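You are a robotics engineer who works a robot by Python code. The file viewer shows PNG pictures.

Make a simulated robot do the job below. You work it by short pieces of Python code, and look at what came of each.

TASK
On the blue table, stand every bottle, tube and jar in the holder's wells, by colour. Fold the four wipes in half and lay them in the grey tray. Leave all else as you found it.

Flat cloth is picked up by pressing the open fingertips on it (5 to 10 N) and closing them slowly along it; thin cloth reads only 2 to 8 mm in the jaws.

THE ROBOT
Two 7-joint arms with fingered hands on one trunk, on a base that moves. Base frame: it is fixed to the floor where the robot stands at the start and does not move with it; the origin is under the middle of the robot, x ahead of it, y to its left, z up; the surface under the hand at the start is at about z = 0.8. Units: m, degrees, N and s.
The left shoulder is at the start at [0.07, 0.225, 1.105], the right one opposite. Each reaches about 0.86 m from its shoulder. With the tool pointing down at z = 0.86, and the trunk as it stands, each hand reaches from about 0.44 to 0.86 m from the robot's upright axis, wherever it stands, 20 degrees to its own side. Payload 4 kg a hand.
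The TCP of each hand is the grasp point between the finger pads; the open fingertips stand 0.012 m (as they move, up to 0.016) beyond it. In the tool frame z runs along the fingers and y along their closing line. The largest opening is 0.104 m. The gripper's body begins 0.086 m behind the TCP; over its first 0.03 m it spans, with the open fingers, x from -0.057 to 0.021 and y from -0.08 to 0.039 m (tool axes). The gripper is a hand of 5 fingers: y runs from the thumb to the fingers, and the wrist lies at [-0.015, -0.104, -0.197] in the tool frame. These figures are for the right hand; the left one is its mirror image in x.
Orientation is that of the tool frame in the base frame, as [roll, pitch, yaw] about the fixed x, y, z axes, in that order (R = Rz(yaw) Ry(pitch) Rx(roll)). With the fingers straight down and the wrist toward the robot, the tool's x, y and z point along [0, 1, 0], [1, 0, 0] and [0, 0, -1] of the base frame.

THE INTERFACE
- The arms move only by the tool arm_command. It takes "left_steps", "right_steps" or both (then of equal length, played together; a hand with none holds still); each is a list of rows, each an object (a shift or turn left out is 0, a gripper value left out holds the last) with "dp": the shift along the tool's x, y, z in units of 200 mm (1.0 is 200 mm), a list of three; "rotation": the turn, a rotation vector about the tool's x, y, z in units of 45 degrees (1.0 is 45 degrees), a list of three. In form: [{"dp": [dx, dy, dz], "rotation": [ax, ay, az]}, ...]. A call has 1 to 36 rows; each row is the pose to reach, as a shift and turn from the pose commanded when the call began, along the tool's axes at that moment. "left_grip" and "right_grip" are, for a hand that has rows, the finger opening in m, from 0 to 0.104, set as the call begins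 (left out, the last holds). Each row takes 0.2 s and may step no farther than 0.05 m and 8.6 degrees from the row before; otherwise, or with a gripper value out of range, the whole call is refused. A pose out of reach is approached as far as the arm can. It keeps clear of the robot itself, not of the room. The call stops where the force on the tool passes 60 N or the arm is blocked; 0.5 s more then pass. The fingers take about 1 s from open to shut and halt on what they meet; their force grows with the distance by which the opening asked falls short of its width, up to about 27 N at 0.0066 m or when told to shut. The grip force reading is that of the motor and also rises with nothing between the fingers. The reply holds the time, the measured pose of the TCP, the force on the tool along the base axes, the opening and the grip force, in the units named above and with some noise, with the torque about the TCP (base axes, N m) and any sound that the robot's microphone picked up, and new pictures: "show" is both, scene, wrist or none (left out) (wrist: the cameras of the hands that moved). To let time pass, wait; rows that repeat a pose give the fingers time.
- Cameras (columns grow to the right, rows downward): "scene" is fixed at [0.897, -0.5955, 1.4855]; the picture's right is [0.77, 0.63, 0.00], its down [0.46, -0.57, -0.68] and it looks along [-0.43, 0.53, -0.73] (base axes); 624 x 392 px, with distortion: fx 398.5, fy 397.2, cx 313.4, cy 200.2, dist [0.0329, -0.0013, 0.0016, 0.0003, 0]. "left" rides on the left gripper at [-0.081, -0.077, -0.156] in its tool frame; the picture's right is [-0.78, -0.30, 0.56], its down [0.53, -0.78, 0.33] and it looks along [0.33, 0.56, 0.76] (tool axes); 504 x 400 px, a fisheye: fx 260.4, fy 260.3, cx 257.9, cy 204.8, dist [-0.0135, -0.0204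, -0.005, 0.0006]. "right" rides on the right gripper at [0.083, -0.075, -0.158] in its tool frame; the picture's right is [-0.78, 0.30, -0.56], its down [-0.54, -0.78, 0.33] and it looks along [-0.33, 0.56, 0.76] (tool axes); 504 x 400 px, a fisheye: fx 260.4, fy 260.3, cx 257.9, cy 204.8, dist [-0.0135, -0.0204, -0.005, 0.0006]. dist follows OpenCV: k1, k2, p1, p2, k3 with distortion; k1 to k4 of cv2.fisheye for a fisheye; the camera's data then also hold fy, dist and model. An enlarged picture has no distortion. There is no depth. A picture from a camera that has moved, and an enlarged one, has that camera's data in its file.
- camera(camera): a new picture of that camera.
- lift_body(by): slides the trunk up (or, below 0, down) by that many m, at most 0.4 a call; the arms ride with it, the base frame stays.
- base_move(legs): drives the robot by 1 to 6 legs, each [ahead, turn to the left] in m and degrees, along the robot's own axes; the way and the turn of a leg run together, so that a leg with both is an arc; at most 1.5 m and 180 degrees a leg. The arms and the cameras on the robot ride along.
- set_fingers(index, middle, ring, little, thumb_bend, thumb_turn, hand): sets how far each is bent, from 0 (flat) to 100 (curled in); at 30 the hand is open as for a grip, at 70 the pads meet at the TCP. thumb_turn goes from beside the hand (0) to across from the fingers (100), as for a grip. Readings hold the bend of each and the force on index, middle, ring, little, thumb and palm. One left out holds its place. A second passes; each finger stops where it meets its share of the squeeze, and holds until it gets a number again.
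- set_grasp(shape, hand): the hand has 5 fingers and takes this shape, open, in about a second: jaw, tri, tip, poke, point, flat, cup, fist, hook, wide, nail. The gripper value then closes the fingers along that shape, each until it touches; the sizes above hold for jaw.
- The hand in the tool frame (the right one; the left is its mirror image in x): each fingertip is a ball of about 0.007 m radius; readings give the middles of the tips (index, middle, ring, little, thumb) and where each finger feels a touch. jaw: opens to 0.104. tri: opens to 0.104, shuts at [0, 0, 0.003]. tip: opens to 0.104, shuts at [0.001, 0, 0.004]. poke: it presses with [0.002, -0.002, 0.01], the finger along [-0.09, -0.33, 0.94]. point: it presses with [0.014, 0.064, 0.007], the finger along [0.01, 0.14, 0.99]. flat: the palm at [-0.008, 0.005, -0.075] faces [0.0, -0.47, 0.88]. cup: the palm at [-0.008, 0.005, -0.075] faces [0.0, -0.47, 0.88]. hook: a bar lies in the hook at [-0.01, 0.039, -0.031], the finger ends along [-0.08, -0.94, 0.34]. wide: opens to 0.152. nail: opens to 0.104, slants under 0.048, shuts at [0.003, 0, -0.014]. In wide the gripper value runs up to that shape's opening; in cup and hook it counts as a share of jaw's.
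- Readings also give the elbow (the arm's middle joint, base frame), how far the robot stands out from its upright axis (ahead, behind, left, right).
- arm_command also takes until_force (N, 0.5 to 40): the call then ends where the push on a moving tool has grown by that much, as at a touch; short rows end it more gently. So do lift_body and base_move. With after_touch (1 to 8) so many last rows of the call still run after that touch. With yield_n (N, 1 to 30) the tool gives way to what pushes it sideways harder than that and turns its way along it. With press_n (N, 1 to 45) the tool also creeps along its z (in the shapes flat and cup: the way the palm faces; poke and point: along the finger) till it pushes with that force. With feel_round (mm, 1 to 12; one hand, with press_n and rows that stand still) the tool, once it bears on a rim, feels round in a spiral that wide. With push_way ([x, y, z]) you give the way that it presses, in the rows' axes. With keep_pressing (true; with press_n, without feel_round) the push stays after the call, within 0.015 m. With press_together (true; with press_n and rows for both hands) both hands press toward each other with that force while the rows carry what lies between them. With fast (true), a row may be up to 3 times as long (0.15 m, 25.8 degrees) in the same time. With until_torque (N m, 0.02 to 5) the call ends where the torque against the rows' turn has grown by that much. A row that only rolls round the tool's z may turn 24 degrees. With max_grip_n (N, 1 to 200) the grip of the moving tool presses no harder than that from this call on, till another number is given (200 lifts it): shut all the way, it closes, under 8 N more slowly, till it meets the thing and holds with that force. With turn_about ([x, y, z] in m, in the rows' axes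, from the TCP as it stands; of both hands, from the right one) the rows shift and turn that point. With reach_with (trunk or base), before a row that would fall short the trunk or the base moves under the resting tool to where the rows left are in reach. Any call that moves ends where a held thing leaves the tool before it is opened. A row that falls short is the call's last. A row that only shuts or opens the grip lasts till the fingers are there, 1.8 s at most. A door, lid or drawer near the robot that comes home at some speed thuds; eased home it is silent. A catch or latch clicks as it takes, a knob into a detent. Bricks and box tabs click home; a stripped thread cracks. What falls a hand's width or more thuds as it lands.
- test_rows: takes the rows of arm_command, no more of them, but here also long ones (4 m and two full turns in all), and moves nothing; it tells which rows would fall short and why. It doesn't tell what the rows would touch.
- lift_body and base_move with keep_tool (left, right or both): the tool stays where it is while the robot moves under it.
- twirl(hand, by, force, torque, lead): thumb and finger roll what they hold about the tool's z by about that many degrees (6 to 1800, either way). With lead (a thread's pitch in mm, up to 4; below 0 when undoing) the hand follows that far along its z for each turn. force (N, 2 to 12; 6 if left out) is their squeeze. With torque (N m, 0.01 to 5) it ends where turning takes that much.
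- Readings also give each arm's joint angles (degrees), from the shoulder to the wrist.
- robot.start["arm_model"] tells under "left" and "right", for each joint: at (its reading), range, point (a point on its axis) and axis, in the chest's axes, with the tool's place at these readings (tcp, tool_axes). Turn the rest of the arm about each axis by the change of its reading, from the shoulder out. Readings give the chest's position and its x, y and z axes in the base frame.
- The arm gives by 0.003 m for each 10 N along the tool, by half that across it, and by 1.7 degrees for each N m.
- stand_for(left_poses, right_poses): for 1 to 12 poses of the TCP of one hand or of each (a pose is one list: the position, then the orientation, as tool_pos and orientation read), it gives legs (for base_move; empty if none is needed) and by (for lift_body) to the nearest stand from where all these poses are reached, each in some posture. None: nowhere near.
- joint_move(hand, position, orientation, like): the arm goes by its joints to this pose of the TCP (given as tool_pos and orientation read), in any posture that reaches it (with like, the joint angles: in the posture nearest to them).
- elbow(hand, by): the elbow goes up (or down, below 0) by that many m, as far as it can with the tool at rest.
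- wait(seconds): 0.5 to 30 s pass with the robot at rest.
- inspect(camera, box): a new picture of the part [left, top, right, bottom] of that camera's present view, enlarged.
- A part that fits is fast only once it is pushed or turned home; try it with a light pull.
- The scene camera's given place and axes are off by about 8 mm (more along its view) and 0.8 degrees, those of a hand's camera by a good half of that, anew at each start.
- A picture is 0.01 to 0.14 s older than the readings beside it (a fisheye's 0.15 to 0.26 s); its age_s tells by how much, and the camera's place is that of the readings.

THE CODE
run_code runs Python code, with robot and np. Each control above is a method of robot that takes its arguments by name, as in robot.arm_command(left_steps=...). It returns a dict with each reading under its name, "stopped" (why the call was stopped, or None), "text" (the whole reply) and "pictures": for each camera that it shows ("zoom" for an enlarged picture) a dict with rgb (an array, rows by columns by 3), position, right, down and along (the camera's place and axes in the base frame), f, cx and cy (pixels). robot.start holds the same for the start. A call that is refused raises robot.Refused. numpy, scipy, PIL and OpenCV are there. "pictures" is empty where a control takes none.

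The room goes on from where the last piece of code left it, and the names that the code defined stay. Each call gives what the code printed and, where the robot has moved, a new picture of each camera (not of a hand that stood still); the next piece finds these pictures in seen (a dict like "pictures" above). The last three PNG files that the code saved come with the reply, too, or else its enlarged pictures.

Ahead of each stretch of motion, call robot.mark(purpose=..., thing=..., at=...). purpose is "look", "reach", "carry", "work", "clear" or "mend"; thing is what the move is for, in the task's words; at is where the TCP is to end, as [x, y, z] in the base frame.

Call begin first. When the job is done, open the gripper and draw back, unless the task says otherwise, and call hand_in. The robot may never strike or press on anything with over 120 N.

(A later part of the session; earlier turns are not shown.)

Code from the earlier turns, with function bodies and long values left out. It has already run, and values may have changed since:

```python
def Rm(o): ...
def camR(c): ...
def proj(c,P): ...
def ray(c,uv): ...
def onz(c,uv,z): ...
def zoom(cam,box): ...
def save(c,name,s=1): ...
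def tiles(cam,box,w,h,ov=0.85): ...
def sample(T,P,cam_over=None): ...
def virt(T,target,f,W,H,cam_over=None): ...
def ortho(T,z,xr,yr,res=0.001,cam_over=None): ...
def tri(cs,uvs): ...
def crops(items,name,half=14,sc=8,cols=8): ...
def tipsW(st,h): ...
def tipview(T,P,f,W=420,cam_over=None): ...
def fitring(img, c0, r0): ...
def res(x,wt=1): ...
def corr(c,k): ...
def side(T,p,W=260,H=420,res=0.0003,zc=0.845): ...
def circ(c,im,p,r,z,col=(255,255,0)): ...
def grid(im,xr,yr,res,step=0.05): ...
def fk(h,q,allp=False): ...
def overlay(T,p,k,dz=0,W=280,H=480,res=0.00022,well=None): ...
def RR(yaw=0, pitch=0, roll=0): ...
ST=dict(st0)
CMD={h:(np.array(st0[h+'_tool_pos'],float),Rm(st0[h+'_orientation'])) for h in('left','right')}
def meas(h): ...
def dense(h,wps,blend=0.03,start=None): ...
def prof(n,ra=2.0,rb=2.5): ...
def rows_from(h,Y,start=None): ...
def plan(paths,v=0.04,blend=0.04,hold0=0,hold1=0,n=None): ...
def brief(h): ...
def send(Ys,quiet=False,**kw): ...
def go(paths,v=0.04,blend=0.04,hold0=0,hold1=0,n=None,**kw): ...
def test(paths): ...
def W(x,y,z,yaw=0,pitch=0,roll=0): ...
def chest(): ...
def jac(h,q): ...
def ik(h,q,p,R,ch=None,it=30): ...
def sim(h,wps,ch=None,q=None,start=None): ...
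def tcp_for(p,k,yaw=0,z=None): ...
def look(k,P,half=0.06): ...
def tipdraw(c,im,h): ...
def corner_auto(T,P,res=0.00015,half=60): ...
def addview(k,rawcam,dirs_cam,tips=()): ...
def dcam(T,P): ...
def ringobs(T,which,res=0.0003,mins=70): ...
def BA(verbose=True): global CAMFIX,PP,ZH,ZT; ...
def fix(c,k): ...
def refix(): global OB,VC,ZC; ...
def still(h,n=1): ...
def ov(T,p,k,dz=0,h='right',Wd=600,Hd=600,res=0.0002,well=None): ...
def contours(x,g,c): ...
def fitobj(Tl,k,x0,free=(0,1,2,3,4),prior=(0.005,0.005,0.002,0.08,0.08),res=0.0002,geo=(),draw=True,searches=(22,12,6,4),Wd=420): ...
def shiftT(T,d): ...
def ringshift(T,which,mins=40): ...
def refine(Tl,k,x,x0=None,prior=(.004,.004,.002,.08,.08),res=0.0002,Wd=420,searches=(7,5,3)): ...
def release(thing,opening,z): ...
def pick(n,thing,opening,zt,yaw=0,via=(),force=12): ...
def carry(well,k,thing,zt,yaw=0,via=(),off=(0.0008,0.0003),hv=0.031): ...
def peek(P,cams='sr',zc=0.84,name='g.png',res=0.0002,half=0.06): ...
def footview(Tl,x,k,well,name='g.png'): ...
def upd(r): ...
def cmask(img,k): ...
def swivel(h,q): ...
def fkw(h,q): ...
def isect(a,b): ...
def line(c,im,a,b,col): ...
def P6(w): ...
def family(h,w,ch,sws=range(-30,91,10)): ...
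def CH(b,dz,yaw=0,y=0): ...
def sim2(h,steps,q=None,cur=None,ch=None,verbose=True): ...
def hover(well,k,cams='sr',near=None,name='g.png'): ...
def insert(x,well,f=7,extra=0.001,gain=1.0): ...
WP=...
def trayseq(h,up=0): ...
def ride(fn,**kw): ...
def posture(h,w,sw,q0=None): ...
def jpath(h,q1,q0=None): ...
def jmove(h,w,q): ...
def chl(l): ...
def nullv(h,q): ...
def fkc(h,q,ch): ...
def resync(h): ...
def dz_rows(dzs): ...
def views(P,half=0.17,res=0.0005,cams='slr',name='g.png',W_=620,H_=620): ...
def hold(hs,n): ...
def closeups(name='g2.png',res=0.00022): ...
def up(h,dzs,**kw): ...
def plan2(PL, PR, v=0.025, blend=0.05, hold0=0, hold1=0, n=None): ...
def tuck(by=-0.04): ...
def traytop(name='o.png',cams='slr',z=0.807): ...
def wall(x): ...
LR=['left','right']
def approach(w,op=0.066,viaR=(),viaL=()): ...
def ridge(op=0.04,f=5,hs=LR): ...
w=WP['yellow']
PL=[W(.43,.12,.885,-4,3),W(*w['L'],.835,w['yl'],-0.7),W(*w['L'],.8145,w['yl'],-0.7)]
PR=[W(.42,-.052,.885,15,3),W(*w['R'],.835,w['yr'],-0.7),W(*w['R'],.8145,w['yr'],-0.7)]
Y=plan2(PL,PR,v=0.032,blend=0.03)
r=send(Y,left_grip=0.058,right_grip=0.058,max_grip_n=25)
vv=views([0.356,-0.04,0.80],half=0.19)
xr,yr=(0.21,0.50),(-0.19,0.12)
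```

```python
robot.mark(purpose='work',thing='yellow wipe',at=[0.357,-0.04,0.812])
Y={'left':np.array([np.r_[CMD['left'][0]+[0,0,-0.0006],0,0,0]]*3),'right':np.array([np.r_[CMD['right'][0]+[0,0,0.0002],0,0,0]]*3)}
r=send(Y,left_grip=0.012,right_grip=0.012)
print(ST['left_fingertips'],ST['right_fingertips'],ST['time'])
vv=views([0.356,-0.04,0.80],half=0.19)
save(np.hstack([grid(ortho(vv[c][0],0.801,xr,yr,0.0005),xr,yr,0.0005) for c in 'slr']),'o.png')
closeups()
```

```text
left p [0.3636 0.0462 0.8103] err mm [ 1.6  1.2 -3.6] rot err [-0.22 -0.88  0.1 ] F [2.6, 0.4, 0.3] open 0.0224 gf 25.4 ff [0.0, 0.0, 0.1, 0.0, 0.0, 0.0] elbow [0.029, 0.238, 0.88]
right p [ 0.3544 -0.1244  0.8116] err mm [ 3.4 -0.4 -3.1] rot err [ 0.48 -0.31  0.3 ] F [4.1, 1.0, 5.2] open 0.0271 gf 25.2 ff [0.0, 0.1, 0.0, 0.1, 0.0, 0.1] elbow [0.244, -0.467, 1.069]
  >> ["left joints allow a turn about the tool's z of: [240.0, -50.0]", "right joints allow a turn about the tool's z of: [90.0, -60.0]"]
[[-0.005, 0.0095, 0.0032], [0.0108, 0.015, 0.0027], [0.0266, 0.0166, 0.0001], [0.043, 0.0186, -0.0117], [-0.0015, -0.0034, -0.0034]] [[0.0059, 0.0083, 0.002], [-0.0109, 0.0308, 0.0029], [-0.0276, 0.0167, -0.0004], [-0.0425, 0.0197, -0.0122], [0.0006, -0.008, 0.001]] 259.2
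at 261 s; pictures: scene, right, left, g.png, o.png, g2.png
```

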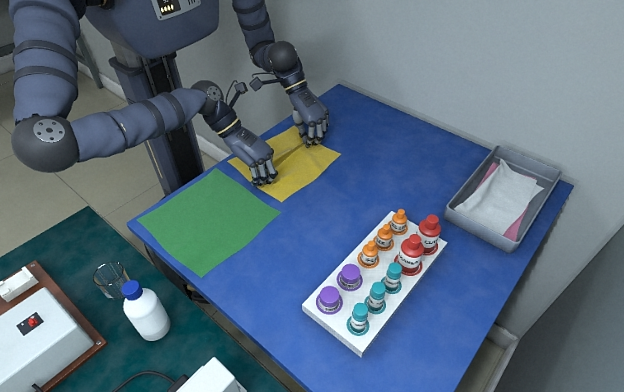

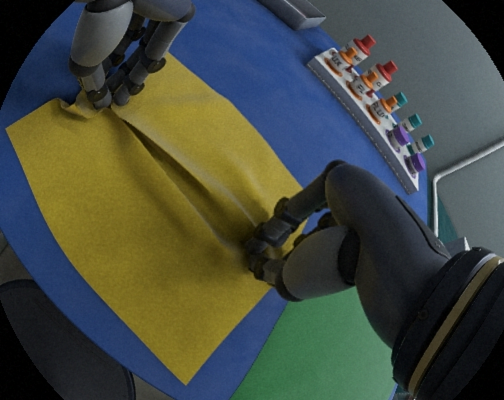

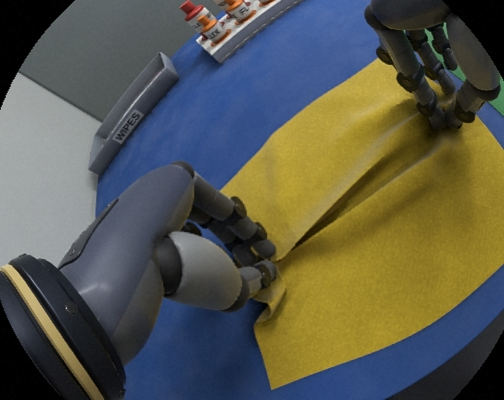

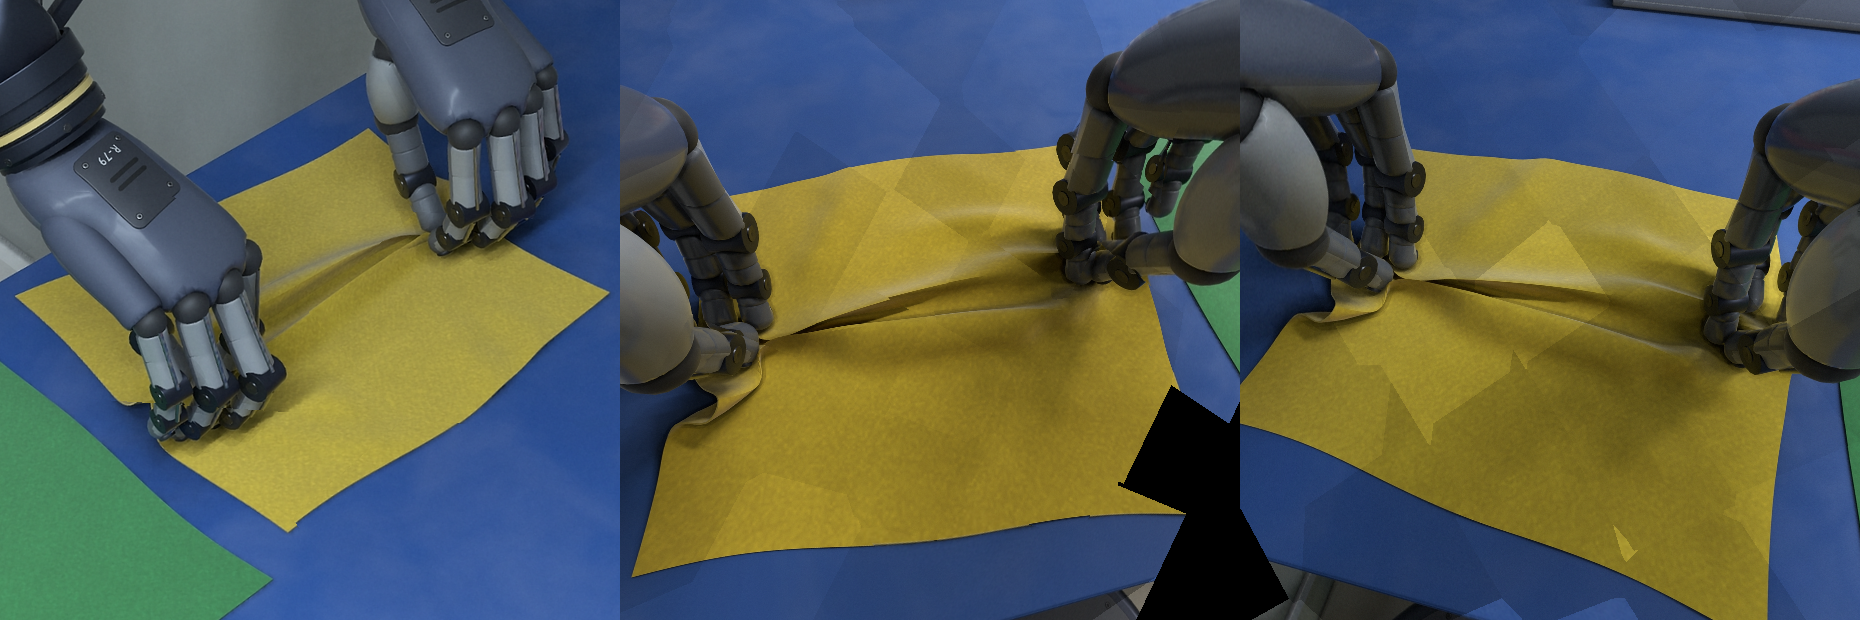

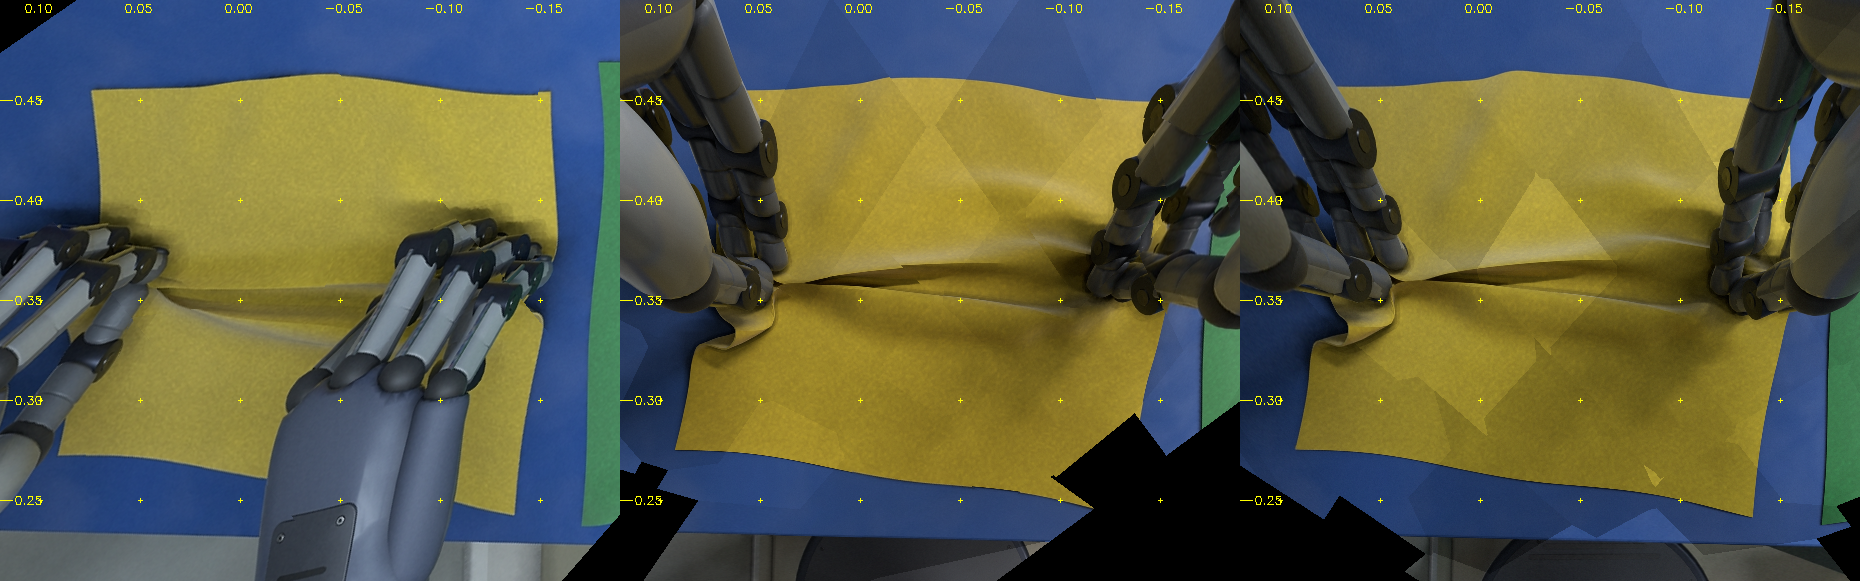

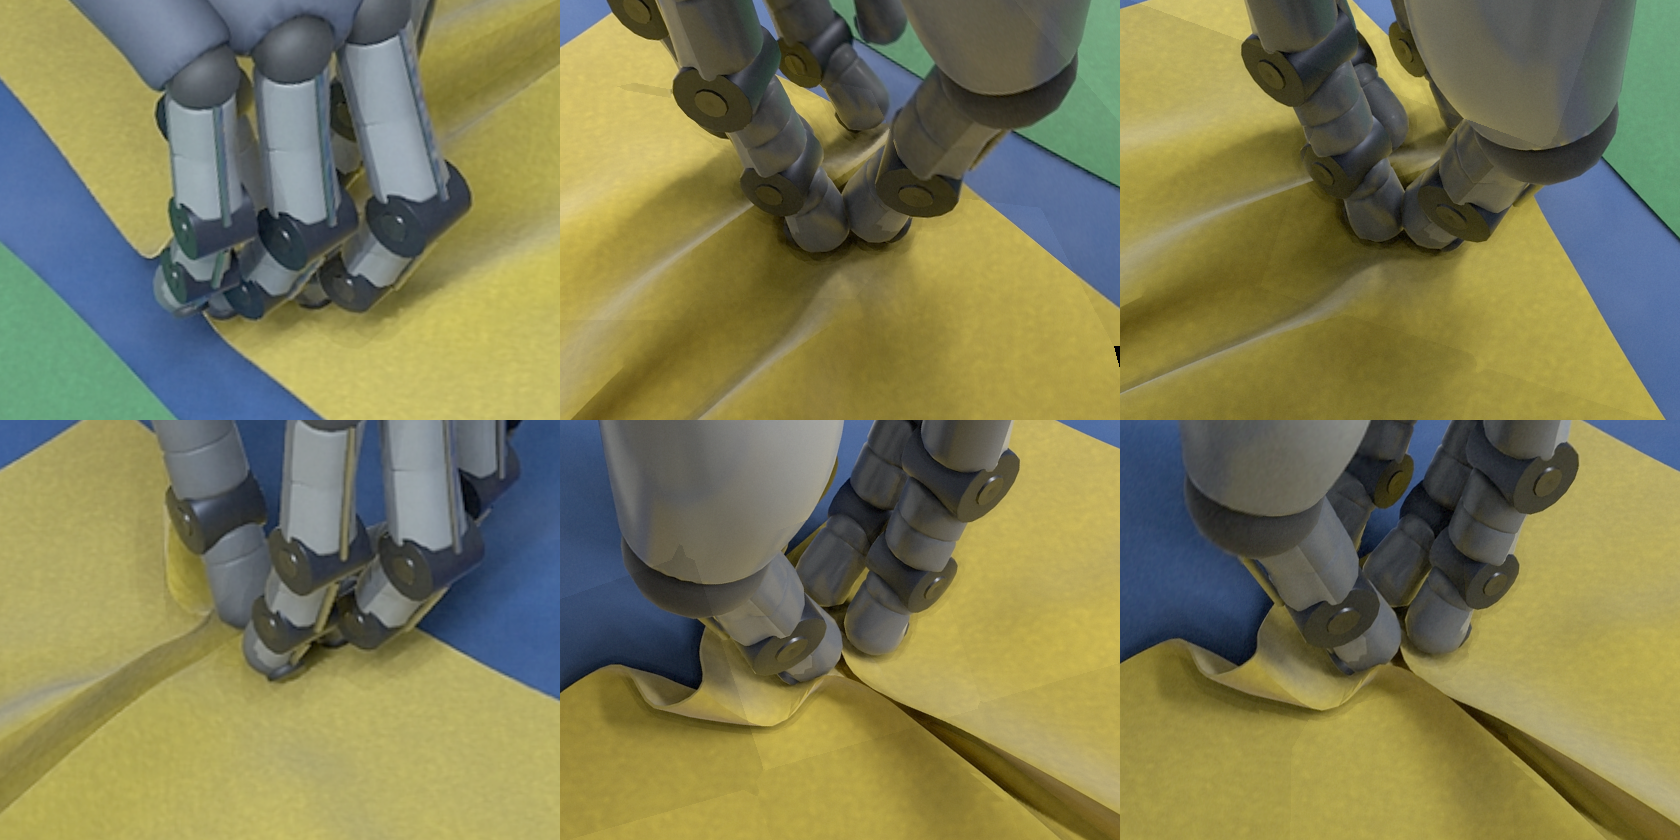

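```python
robot.mark(purpose='mend',thing='yellow wipe',at=[0.357,-0.04,0.812])
Y={'left':np.array([np.r_[CMD['left'][0]+[0,0,0.0003],0,0,0]]*2),'right':np.array([np.r_[CMD['right'][0]+[0,0,0.0008],0,0,0]]*2)}
r=send(Y,left_grip=0.052,right_grip=0.052)
print(ST['left_fingertips'],ST['right_fingertips'],ST['time'])
vv=views([0.356,-0.04,0.80],half=0.19)
save(np.hstack([grid(ortho(vv[c][0],0.801,xr,yr,0.0005),xr,yr,0.0005) for c in 'slr']),'o.png')
closeups()
```

```text
left p [0.3631 0.0466 0.8119] err mm [ 1.1  1.6 -2.3] rot err [ 0.08 -0.82 -0.4 ] F [0.7, 2.1, 5.0] open 0.0482 gf 0.1 ff [0.0, 0.0, 0.0, 0.0, 0.7, 0.1] elbow [0.03, 0.239, 0.88]
right p [ 0.3536 -0.1249  0.8112] err mm [ 2.6 -0.9 -4.3] rot err [ 0.28 -0.35  0.2 ] F [2.7, 1.6, 4.3] open 0.0271 gf 0.1 ff [0.0, 0.0, 0.0, 0.1, 0.0, 0.1] elbow [0.244, -0.467, 1.068]
  >> ["left joints allow a turn about the tool's z of: [240.0, -50.0]", "right joints allow a turn about the tool's z of: [90.0, -60.0]"]
[[-0.0058, 0.0354, 0.0038], [0.0105, 0.0306, 0.004], [0.0275, 0.0334, -0.0005], [0.0417, 0.0354, -0.0124], [0.0, -0.0297, 0.0033]] [[0.0063, 0.0184, 0.0032], [-0.0115, 0.0199, 0.0027], [-0.0276, 0.0167, -0.0004], [-0.0421, 0.0194, -0.0117], [0.0011, -0.0141, 0.0007]] 263.9
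at 265 s; pictures: scene, right, left, g.png, o.png, g2.png
```

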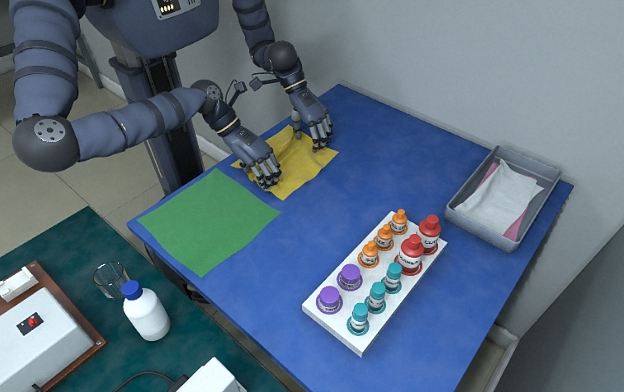

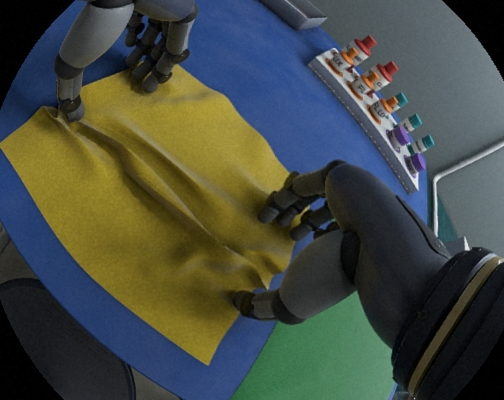

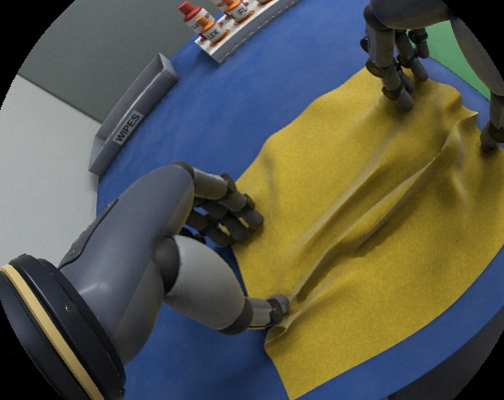

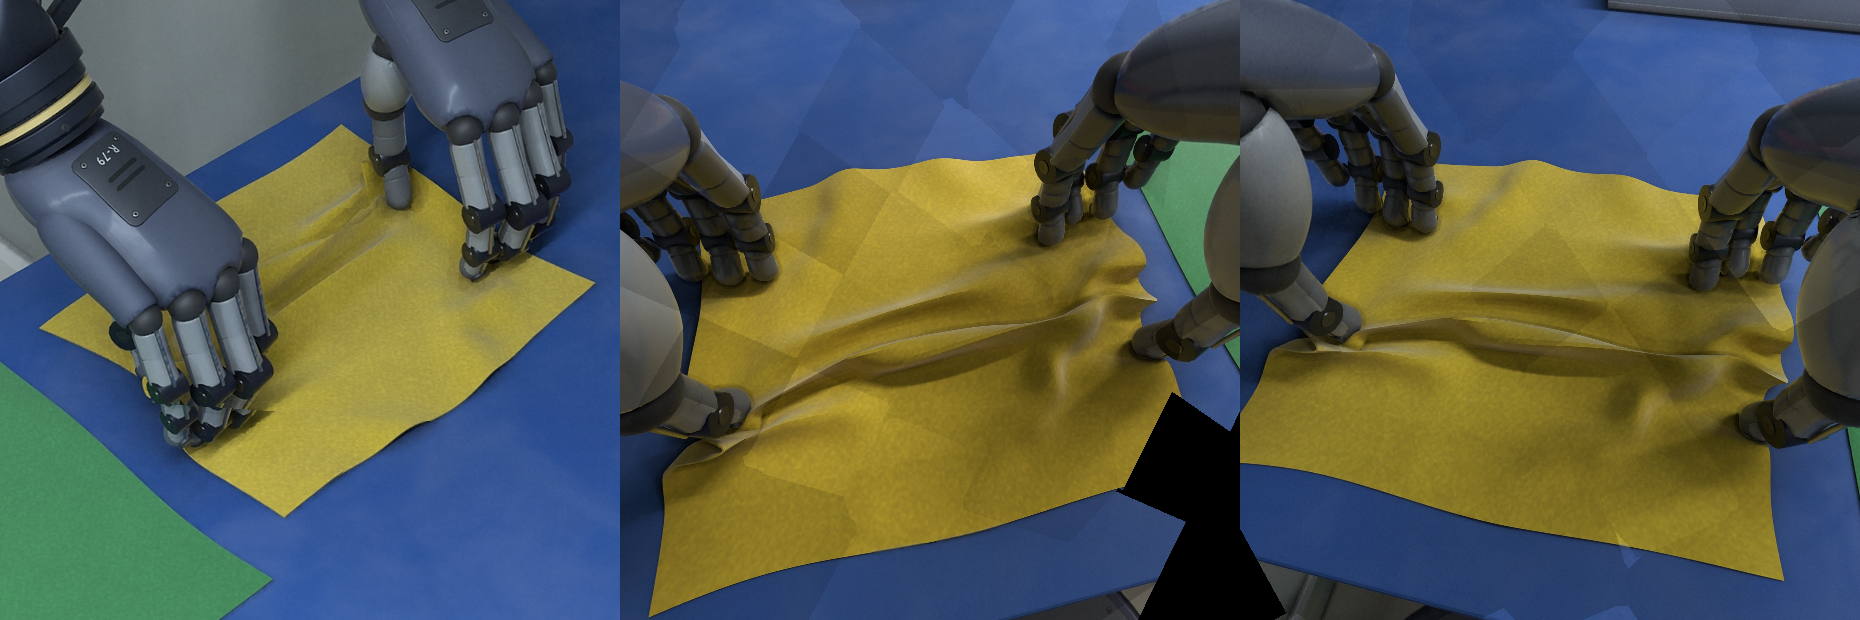

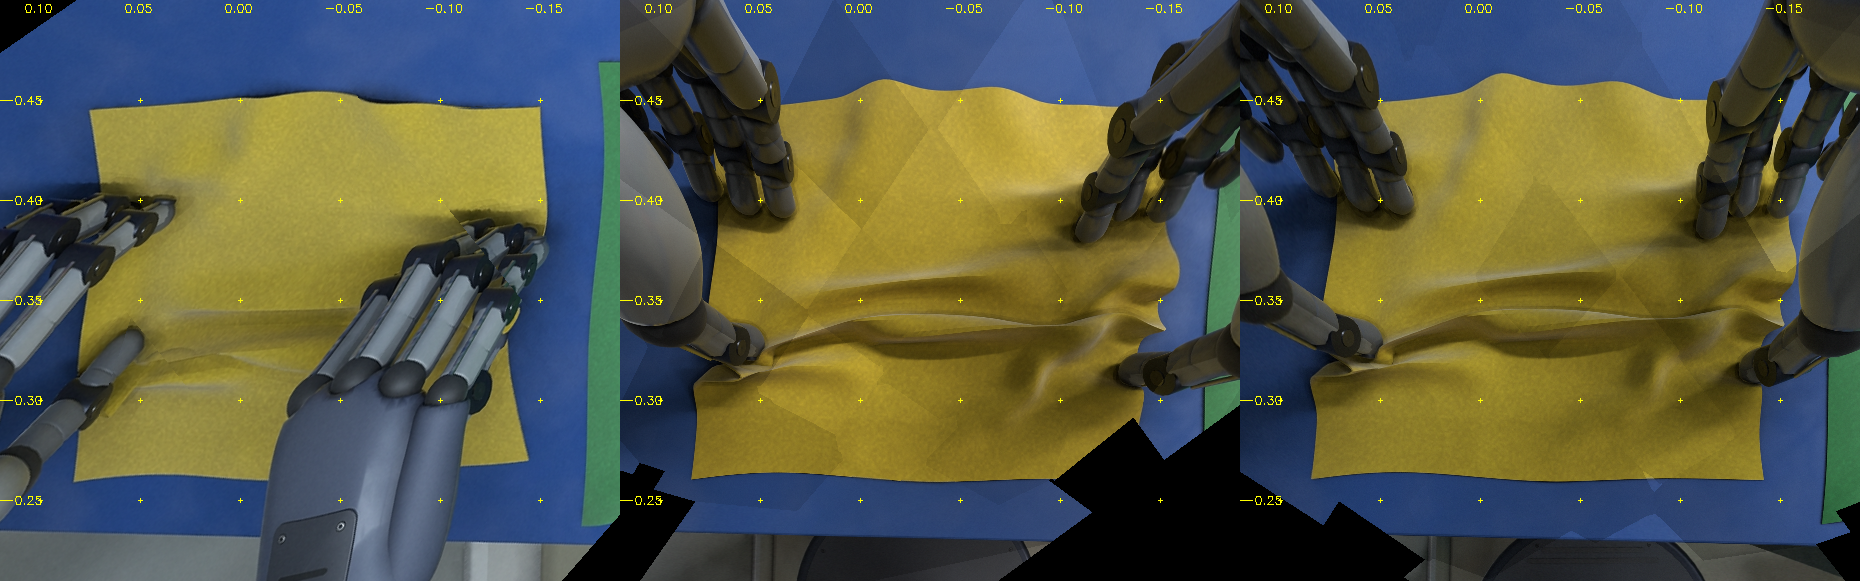

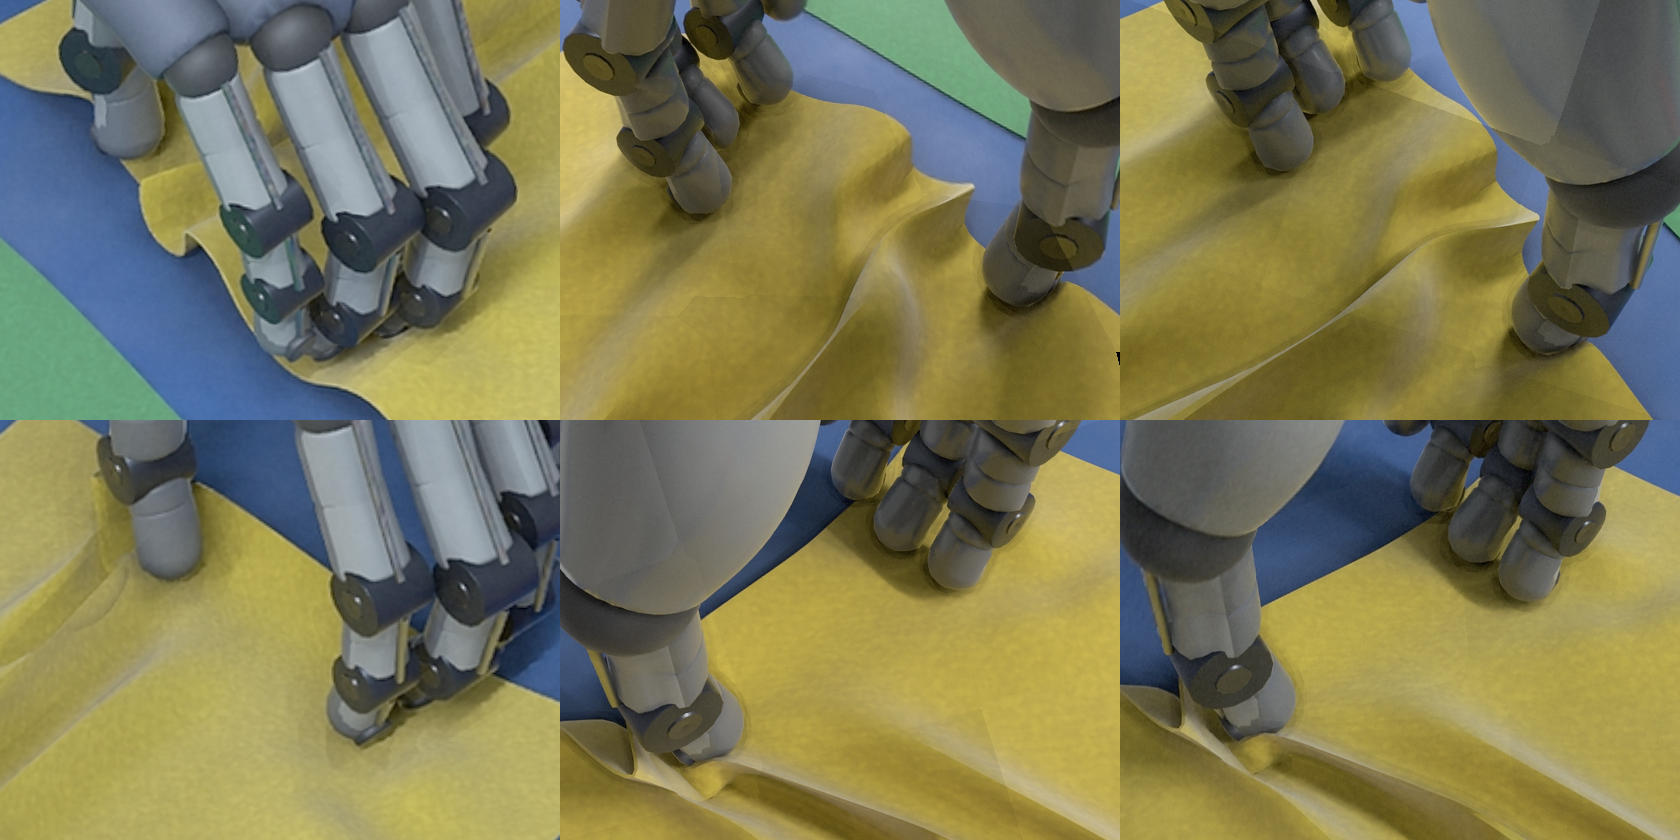

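```python
robot.mark(purpose='mend',thing='yellow wipe',at=[0.40,-0.04,0.817])
pl,pr=CMD['left'][0],CMD['right'][0]
Y=plan2([W(pl[0]+0.003,pl[1],pl[2]+0.0050,-8,-10)],[W(pr[0]+0.003,pr[1],pr[2]+0.0045,12,-10)],n=3)
r=send(Y)
pl,pr=CMD['left'][0],CMD['right'][0]
Y=plan2([W(pl[0]+0.040,pl[1],pl[2],-8,-10)],[W(pr[0]+0.040,pr[1],pr[2],12,-10)],v=0.009); print(len(Y['left']))
r=send(Y,press_n=5)
for h in LR: resync(h)
print(ST['left_fingertips'],ST['right_fingertips'],ST['time'])
vv=views([0.37,-0.04,0.80],half=0.19)
xr,yr=(0.22,0.52),(-0.19,0.12)
save(np.hstack([grid(ortho(vv[c][0],0.801,xr,yr,0.0005),xr,yr,0.0005) for c in 'slr']),'o.png')
```

```text
left p [0.3655 0.0463 0.8171] err mm [ 0.5  1.3 -2.1] rot err [-0.11 -0.79 -0.1 ] F [-1.0, 3.2, 3.9] open 0.0521 gf 0.1 ff [0.0, 0.0, 0.0, 0.0, 0.0, 0.1] elbow [0.076, 0.237, 0.887]
right p [ 0.3574 -0.1248  0.8172] err mm [ 3.4 -0.8 -2.8] rot err [ 0.6  -0.89  0.5 ] F [4.5, 1.4, 3.8] open 0.0518 gf 0.1 ff [0.2, 0.1, 0.1, 0.0, 0.1, 0.0] elbow [0.257, -0.46, 1.083]
  >> ["left joints allow a turn about the tool's z of: [230.0, -50.0]", "right joints allow a turn about the tool's z of: [100.0, -230.0]"]
7
left p [0.402  0.0458 0.8174] err mm [-3.   0.8 -1.8] rot err [-0.24 -0.98 -0.3 ] F [-4.6, 3.4, 9.3] open 0.0518 gf 0.2 ff [0.0, 0.1, 0.0, 0.0, 0.0, 0.0] elbow [0.105, 0.229, 0.893]
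right p [ 0.3914 -0.1242  0.817 ] err mm [-2.6 -0.2 -3. ] rot err [ 0.66 -0.68  0.6 ] F [-3.6, -1.2, 8.6] open 0.0518 gf 0.1 ff [0.8, 0.0, 0.0, 0.0, 0.0, 0.0] elbow [0.263, -0.4539, 1.087]
  >> ["left joints allow a turn about the tool's z of: [220.0, -50.0]", "right joints allow a turn about the tool's z of: [110.0, -220.0]"]
[[-0.0058, 0.0331, 0.004], [0.011, 0.0326, 0.0041], [0.0281, 0.033, -0.0002], [0.0417, 0.0354, -0.0124], [0.0005, -0.0342, 0.0032]] [[0.0066, 0.034, 0.0041], [-0.0109, 0.032, 0.0039], [-0.0275, 0.0324, 0.0009], [-0.0423, 0.0364, -0.0119], [0.0, -0.034, 0.0027]] 267.8
at 268 s; pictures: scene, right, left, g.png, o.png
```

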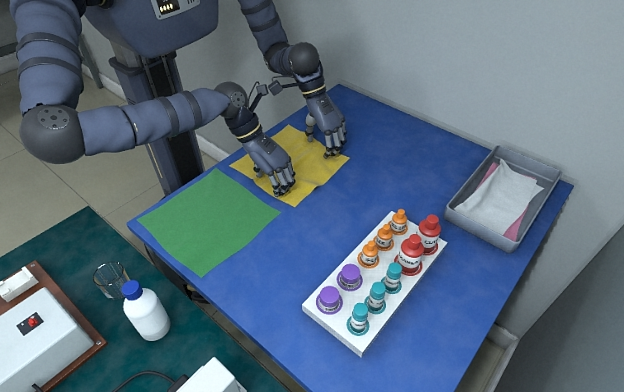

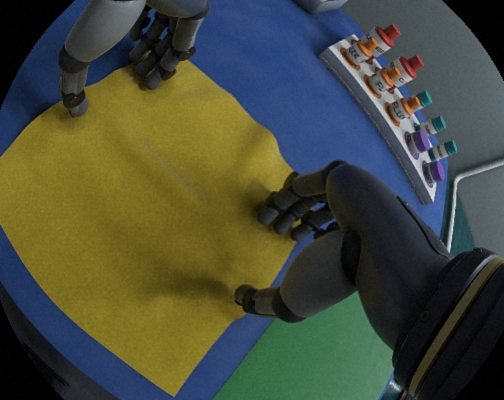

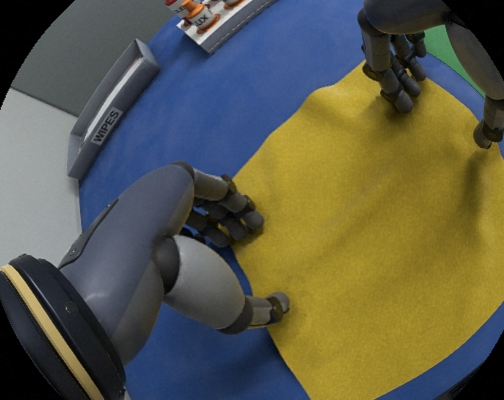

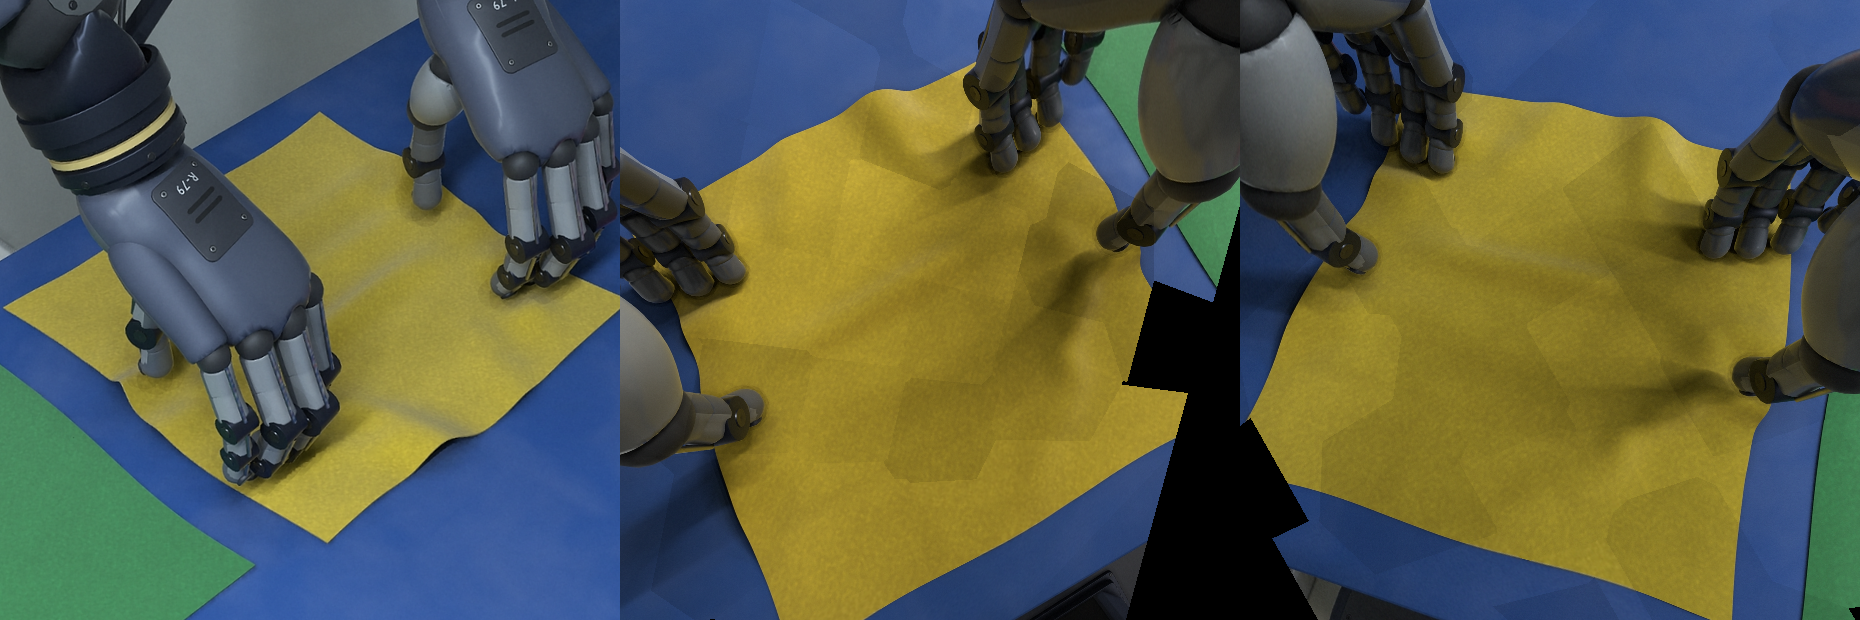

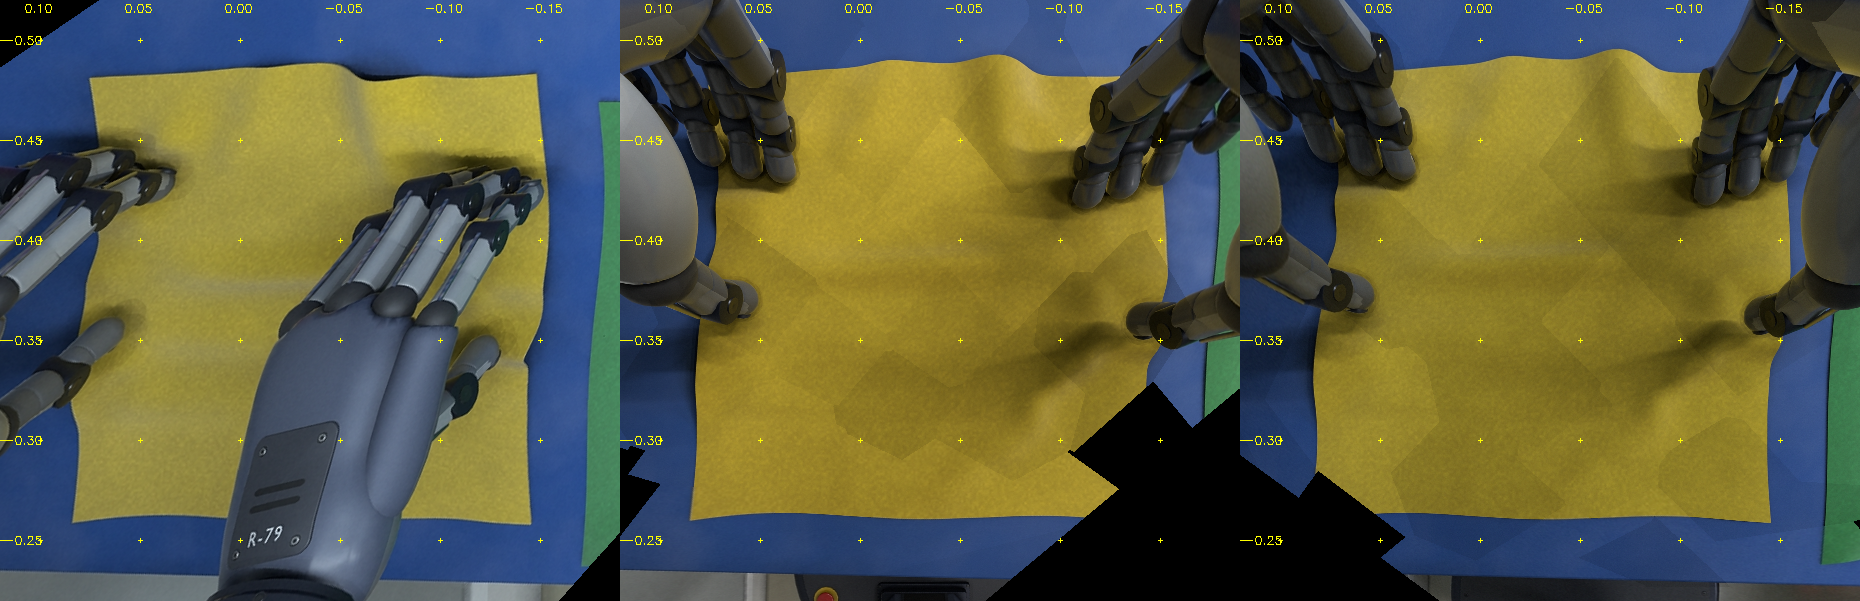

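```python
robot.mark(purpose='reach',thing='yellow wipe',at=[0.371,-0.039,0.8125])
PL=[W(.401,.0445,.828,-8,-8),W(.372,.044,.828,-8,-1.2),W(.371,.044,.8147,-8,-1.2)]
PR=[W(.391,-.123,.828,12,-8),W(.371,-.122,.829,12,-0.9),W(.370,-.122,.8158,12,-0.9)]
Y=plan2(PL,PR,v=0.014,blend=0.012); print(len(Y['left']))
r=send(Y,left_grip=0.056,right_grip=0.056)
print(ST['left_fingertips'],ST['right_fingertips'],ST['time'])
closeups()
```

```text
7
left p [0.3751 0.0444 0.8124] err mm [ 4.1  0.4 -2.3] rot err [-0.21 -0.78 -0.1 ] F [1.0, 2.4, 5.0] open 0.0561 gf 0.0 ff [0.1, 0.0, 0.1, 0.1, 0.0, 0.0] elbow [0.056, 0.256, 0.887]
right p [ 0.3741 -0.1234  0.8123] err mm [ 4.1 -1.4 -3.5] rot err [ 0.28 -0.35  0.3 ] F [1.5, 0.7, 1.6] open 0.0568 gf 0.1 ff [0.1, 0.0, 0.1, 0.0, 0.0, 0.0] elbow [0.246, -0.464, 1.069]
  >> ["left joints allow a turn about the tool's z of: [240.0, -60.0]", "right joints allow a turn about the tool's z of: [100.0, -60.0]"]
[[-0.0062, 0.034, 0.0044], [0.0105, 0.0344, 0.0042], [0.0272, 0.0353, 0.0002], [0.0431, 0.0375, -0.012], [-0.0001, -0.0362, 0.0031]] [[0.0057, 0.0341, 0.0043], [-0.0101, 0.0365, 0.0045], [-0.0277, 0.0352, 0.0014], [-0.0424, 0.0373, -0.0112], [0.0004, -0.0364, 0.0033]] 269.8
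at 270 s; pictures: scene, right, left, g2.png
```

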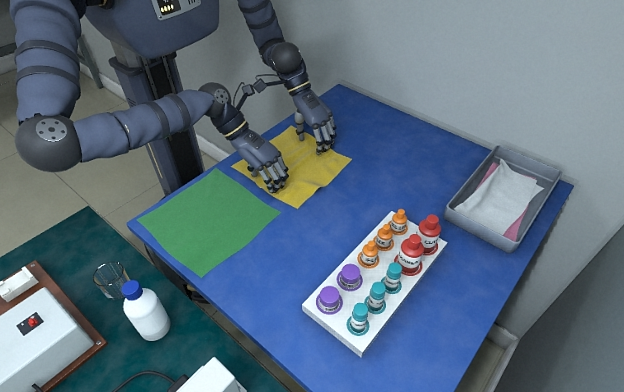

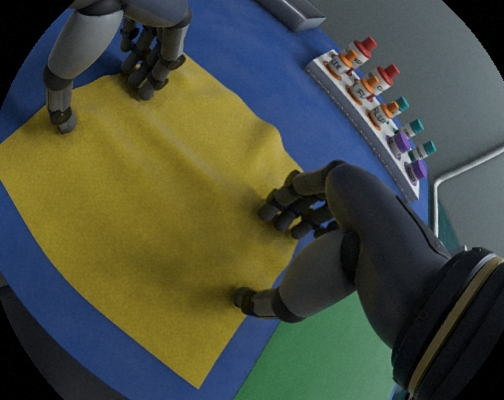

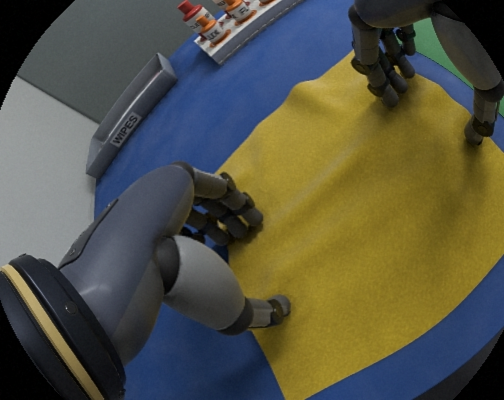

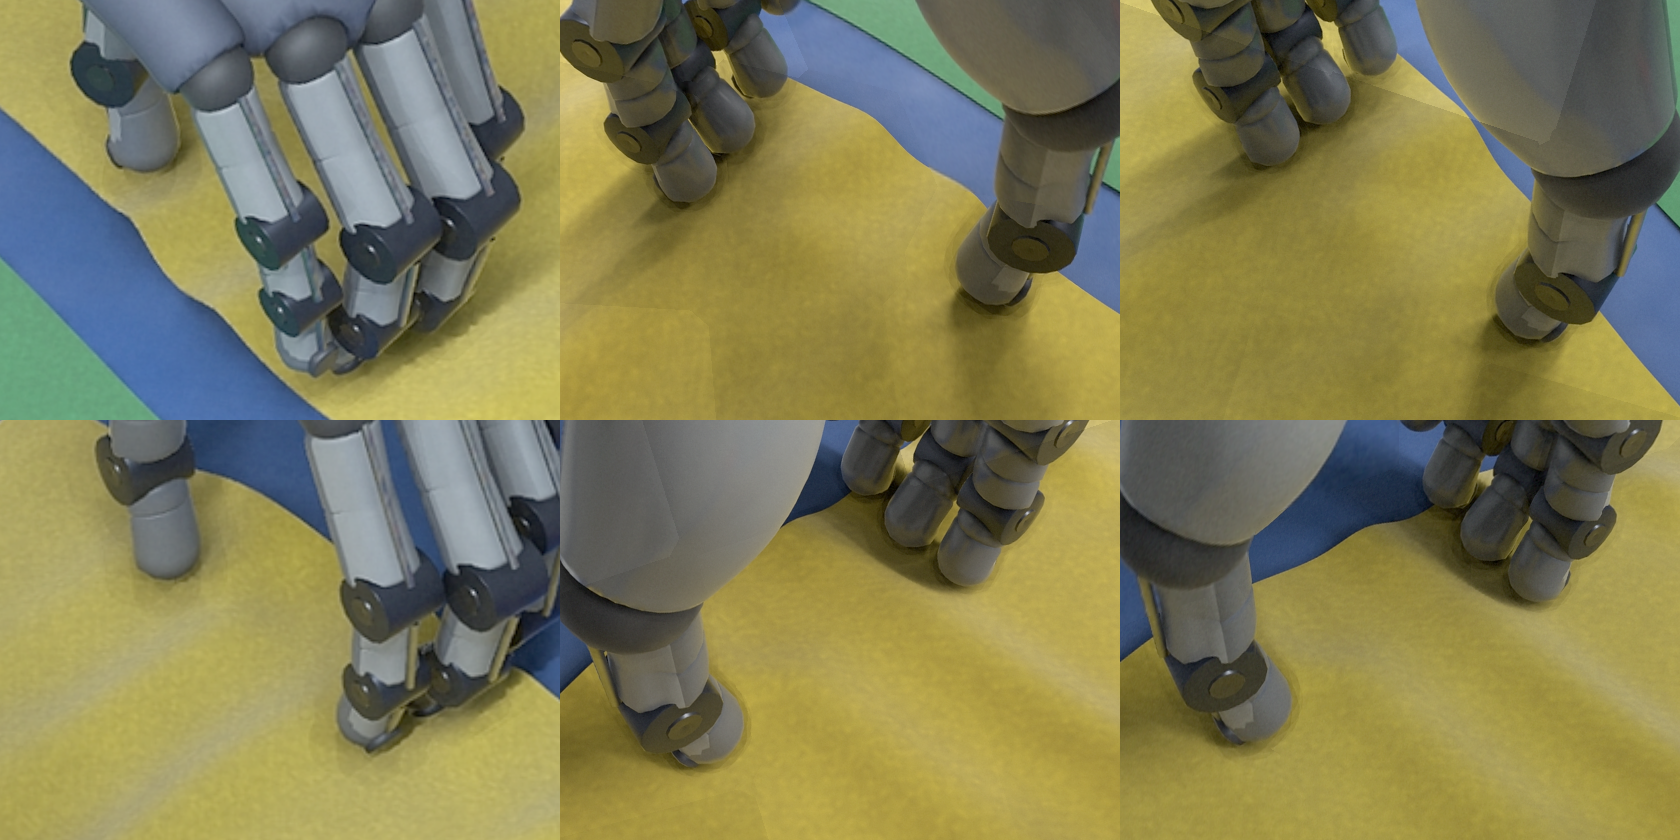

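```python
robot.mark(purpose='work',thing='yellow wipe',at=[0.373,-0.039,0.812])
Y={'left':np.array([np.r_[CMD['left'][0]+[0,0,-0.0001],0,0,0]]),'right':np.array([np.r_[CMD['right'][0]+[0,0,-0.0005],0,0,0]])}
r=send(Y,left_grip=0.048,right_grip=0.048)
r=send(hold(LR,1),left_grip=0.040,right_grip=0.040)
print(ST['left_fingertips'],ST['right_fingertips'],ST['time'])
closeups()
```

```text
left p [0.3754 0.0444 0.8117] err mm [ 4.4  0.4 -2.9] rot err [-0.21 -0.78 -0.1 ] F [1.0, 2.8, 0.7] open 0.0215 gf 15.8 ff [0.0, 0.1, 0.0, 0.1, 0.1, 0.0] elbow [0.055, 0.2559, 0.887]
right p [ 0.3742 -0.1231  0.8123] err mm [ 4.2 -1.1 -3. ] rot err [ 0.3  -0.45  0.3 ] F [-0.5, -0.3, 2.3] open 0.0446 gf 0.0 ff [0.0, 0.1, 0.1, 0.0, 0.1, 0.1] elbow [0.246, -0.464, 1.068]
STOPPED stopped in row 1 (right hand): the held thing left the tool; the commanded pose is now the measured one
  >> ["left joints allow a turn about the tool's z of: [240.0, -60.0]", "right joints allow a turn about the tool's z of: [100.0, -60.0]", 'stopped in row 1 (right hand): the held thing left the tool; the commanded pose is now the measured one']
left p [0.3756 0.0442 0.8124] err mm [ 4.6  0.2 -2.2] rot err [-0.21 -0.78 -0.1 ] F [0.3, 2.9, 0.3] open 0.0413 gf 0.1 ff [0.0, 0.0, 0.0, 0.0, 0.1, 0.1] elbow [0.056, 0.255, 0.887]
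right p [ 0.3749 -0.1229  0.8122] err mm [ 4.9 -0.9 -3.1] rot err [ 0.3  -0.45  0.3 ] F [1.0, 0.2, 0.5] open 0.038 gf 0.1 ff [0.1, 0.0, 0.1, 0.1, 0.0, 0.0] elbow [0.246, -0.464, 1.068]
STOPPED stopped in row 1 (right hand): the held thing left the tool; the commanded pose is now the measured one
  >> ["left joints allow a turn about the tool's z of: [240.0, -60.0]", "right joints allow a turn about the tool's z of: [100.0, -60.0]", 'stopped in row 1 (right hand): the held thing left the tool; the commanded pose is now the measured one']
[[-0.0058, 0.0278, 0.0047], [0.0104, 0.0282, 0.0039], [0.028, 0.0277, -0.0007], [0.043, 0.0299, -0.011], [-0.0003, -0.028, 0.0033]] [[0.0066, 0.0272, 0.0044], [-0.0105, 0.0267, 0.0039], [-0.0267, 0.0272, 0.0008], [-0.0435, 0.0294, -0.0119], [0.001, -0.0292, 0.003]] 272.8
at 273 s; pictures: scene, right, left, g2.png
```

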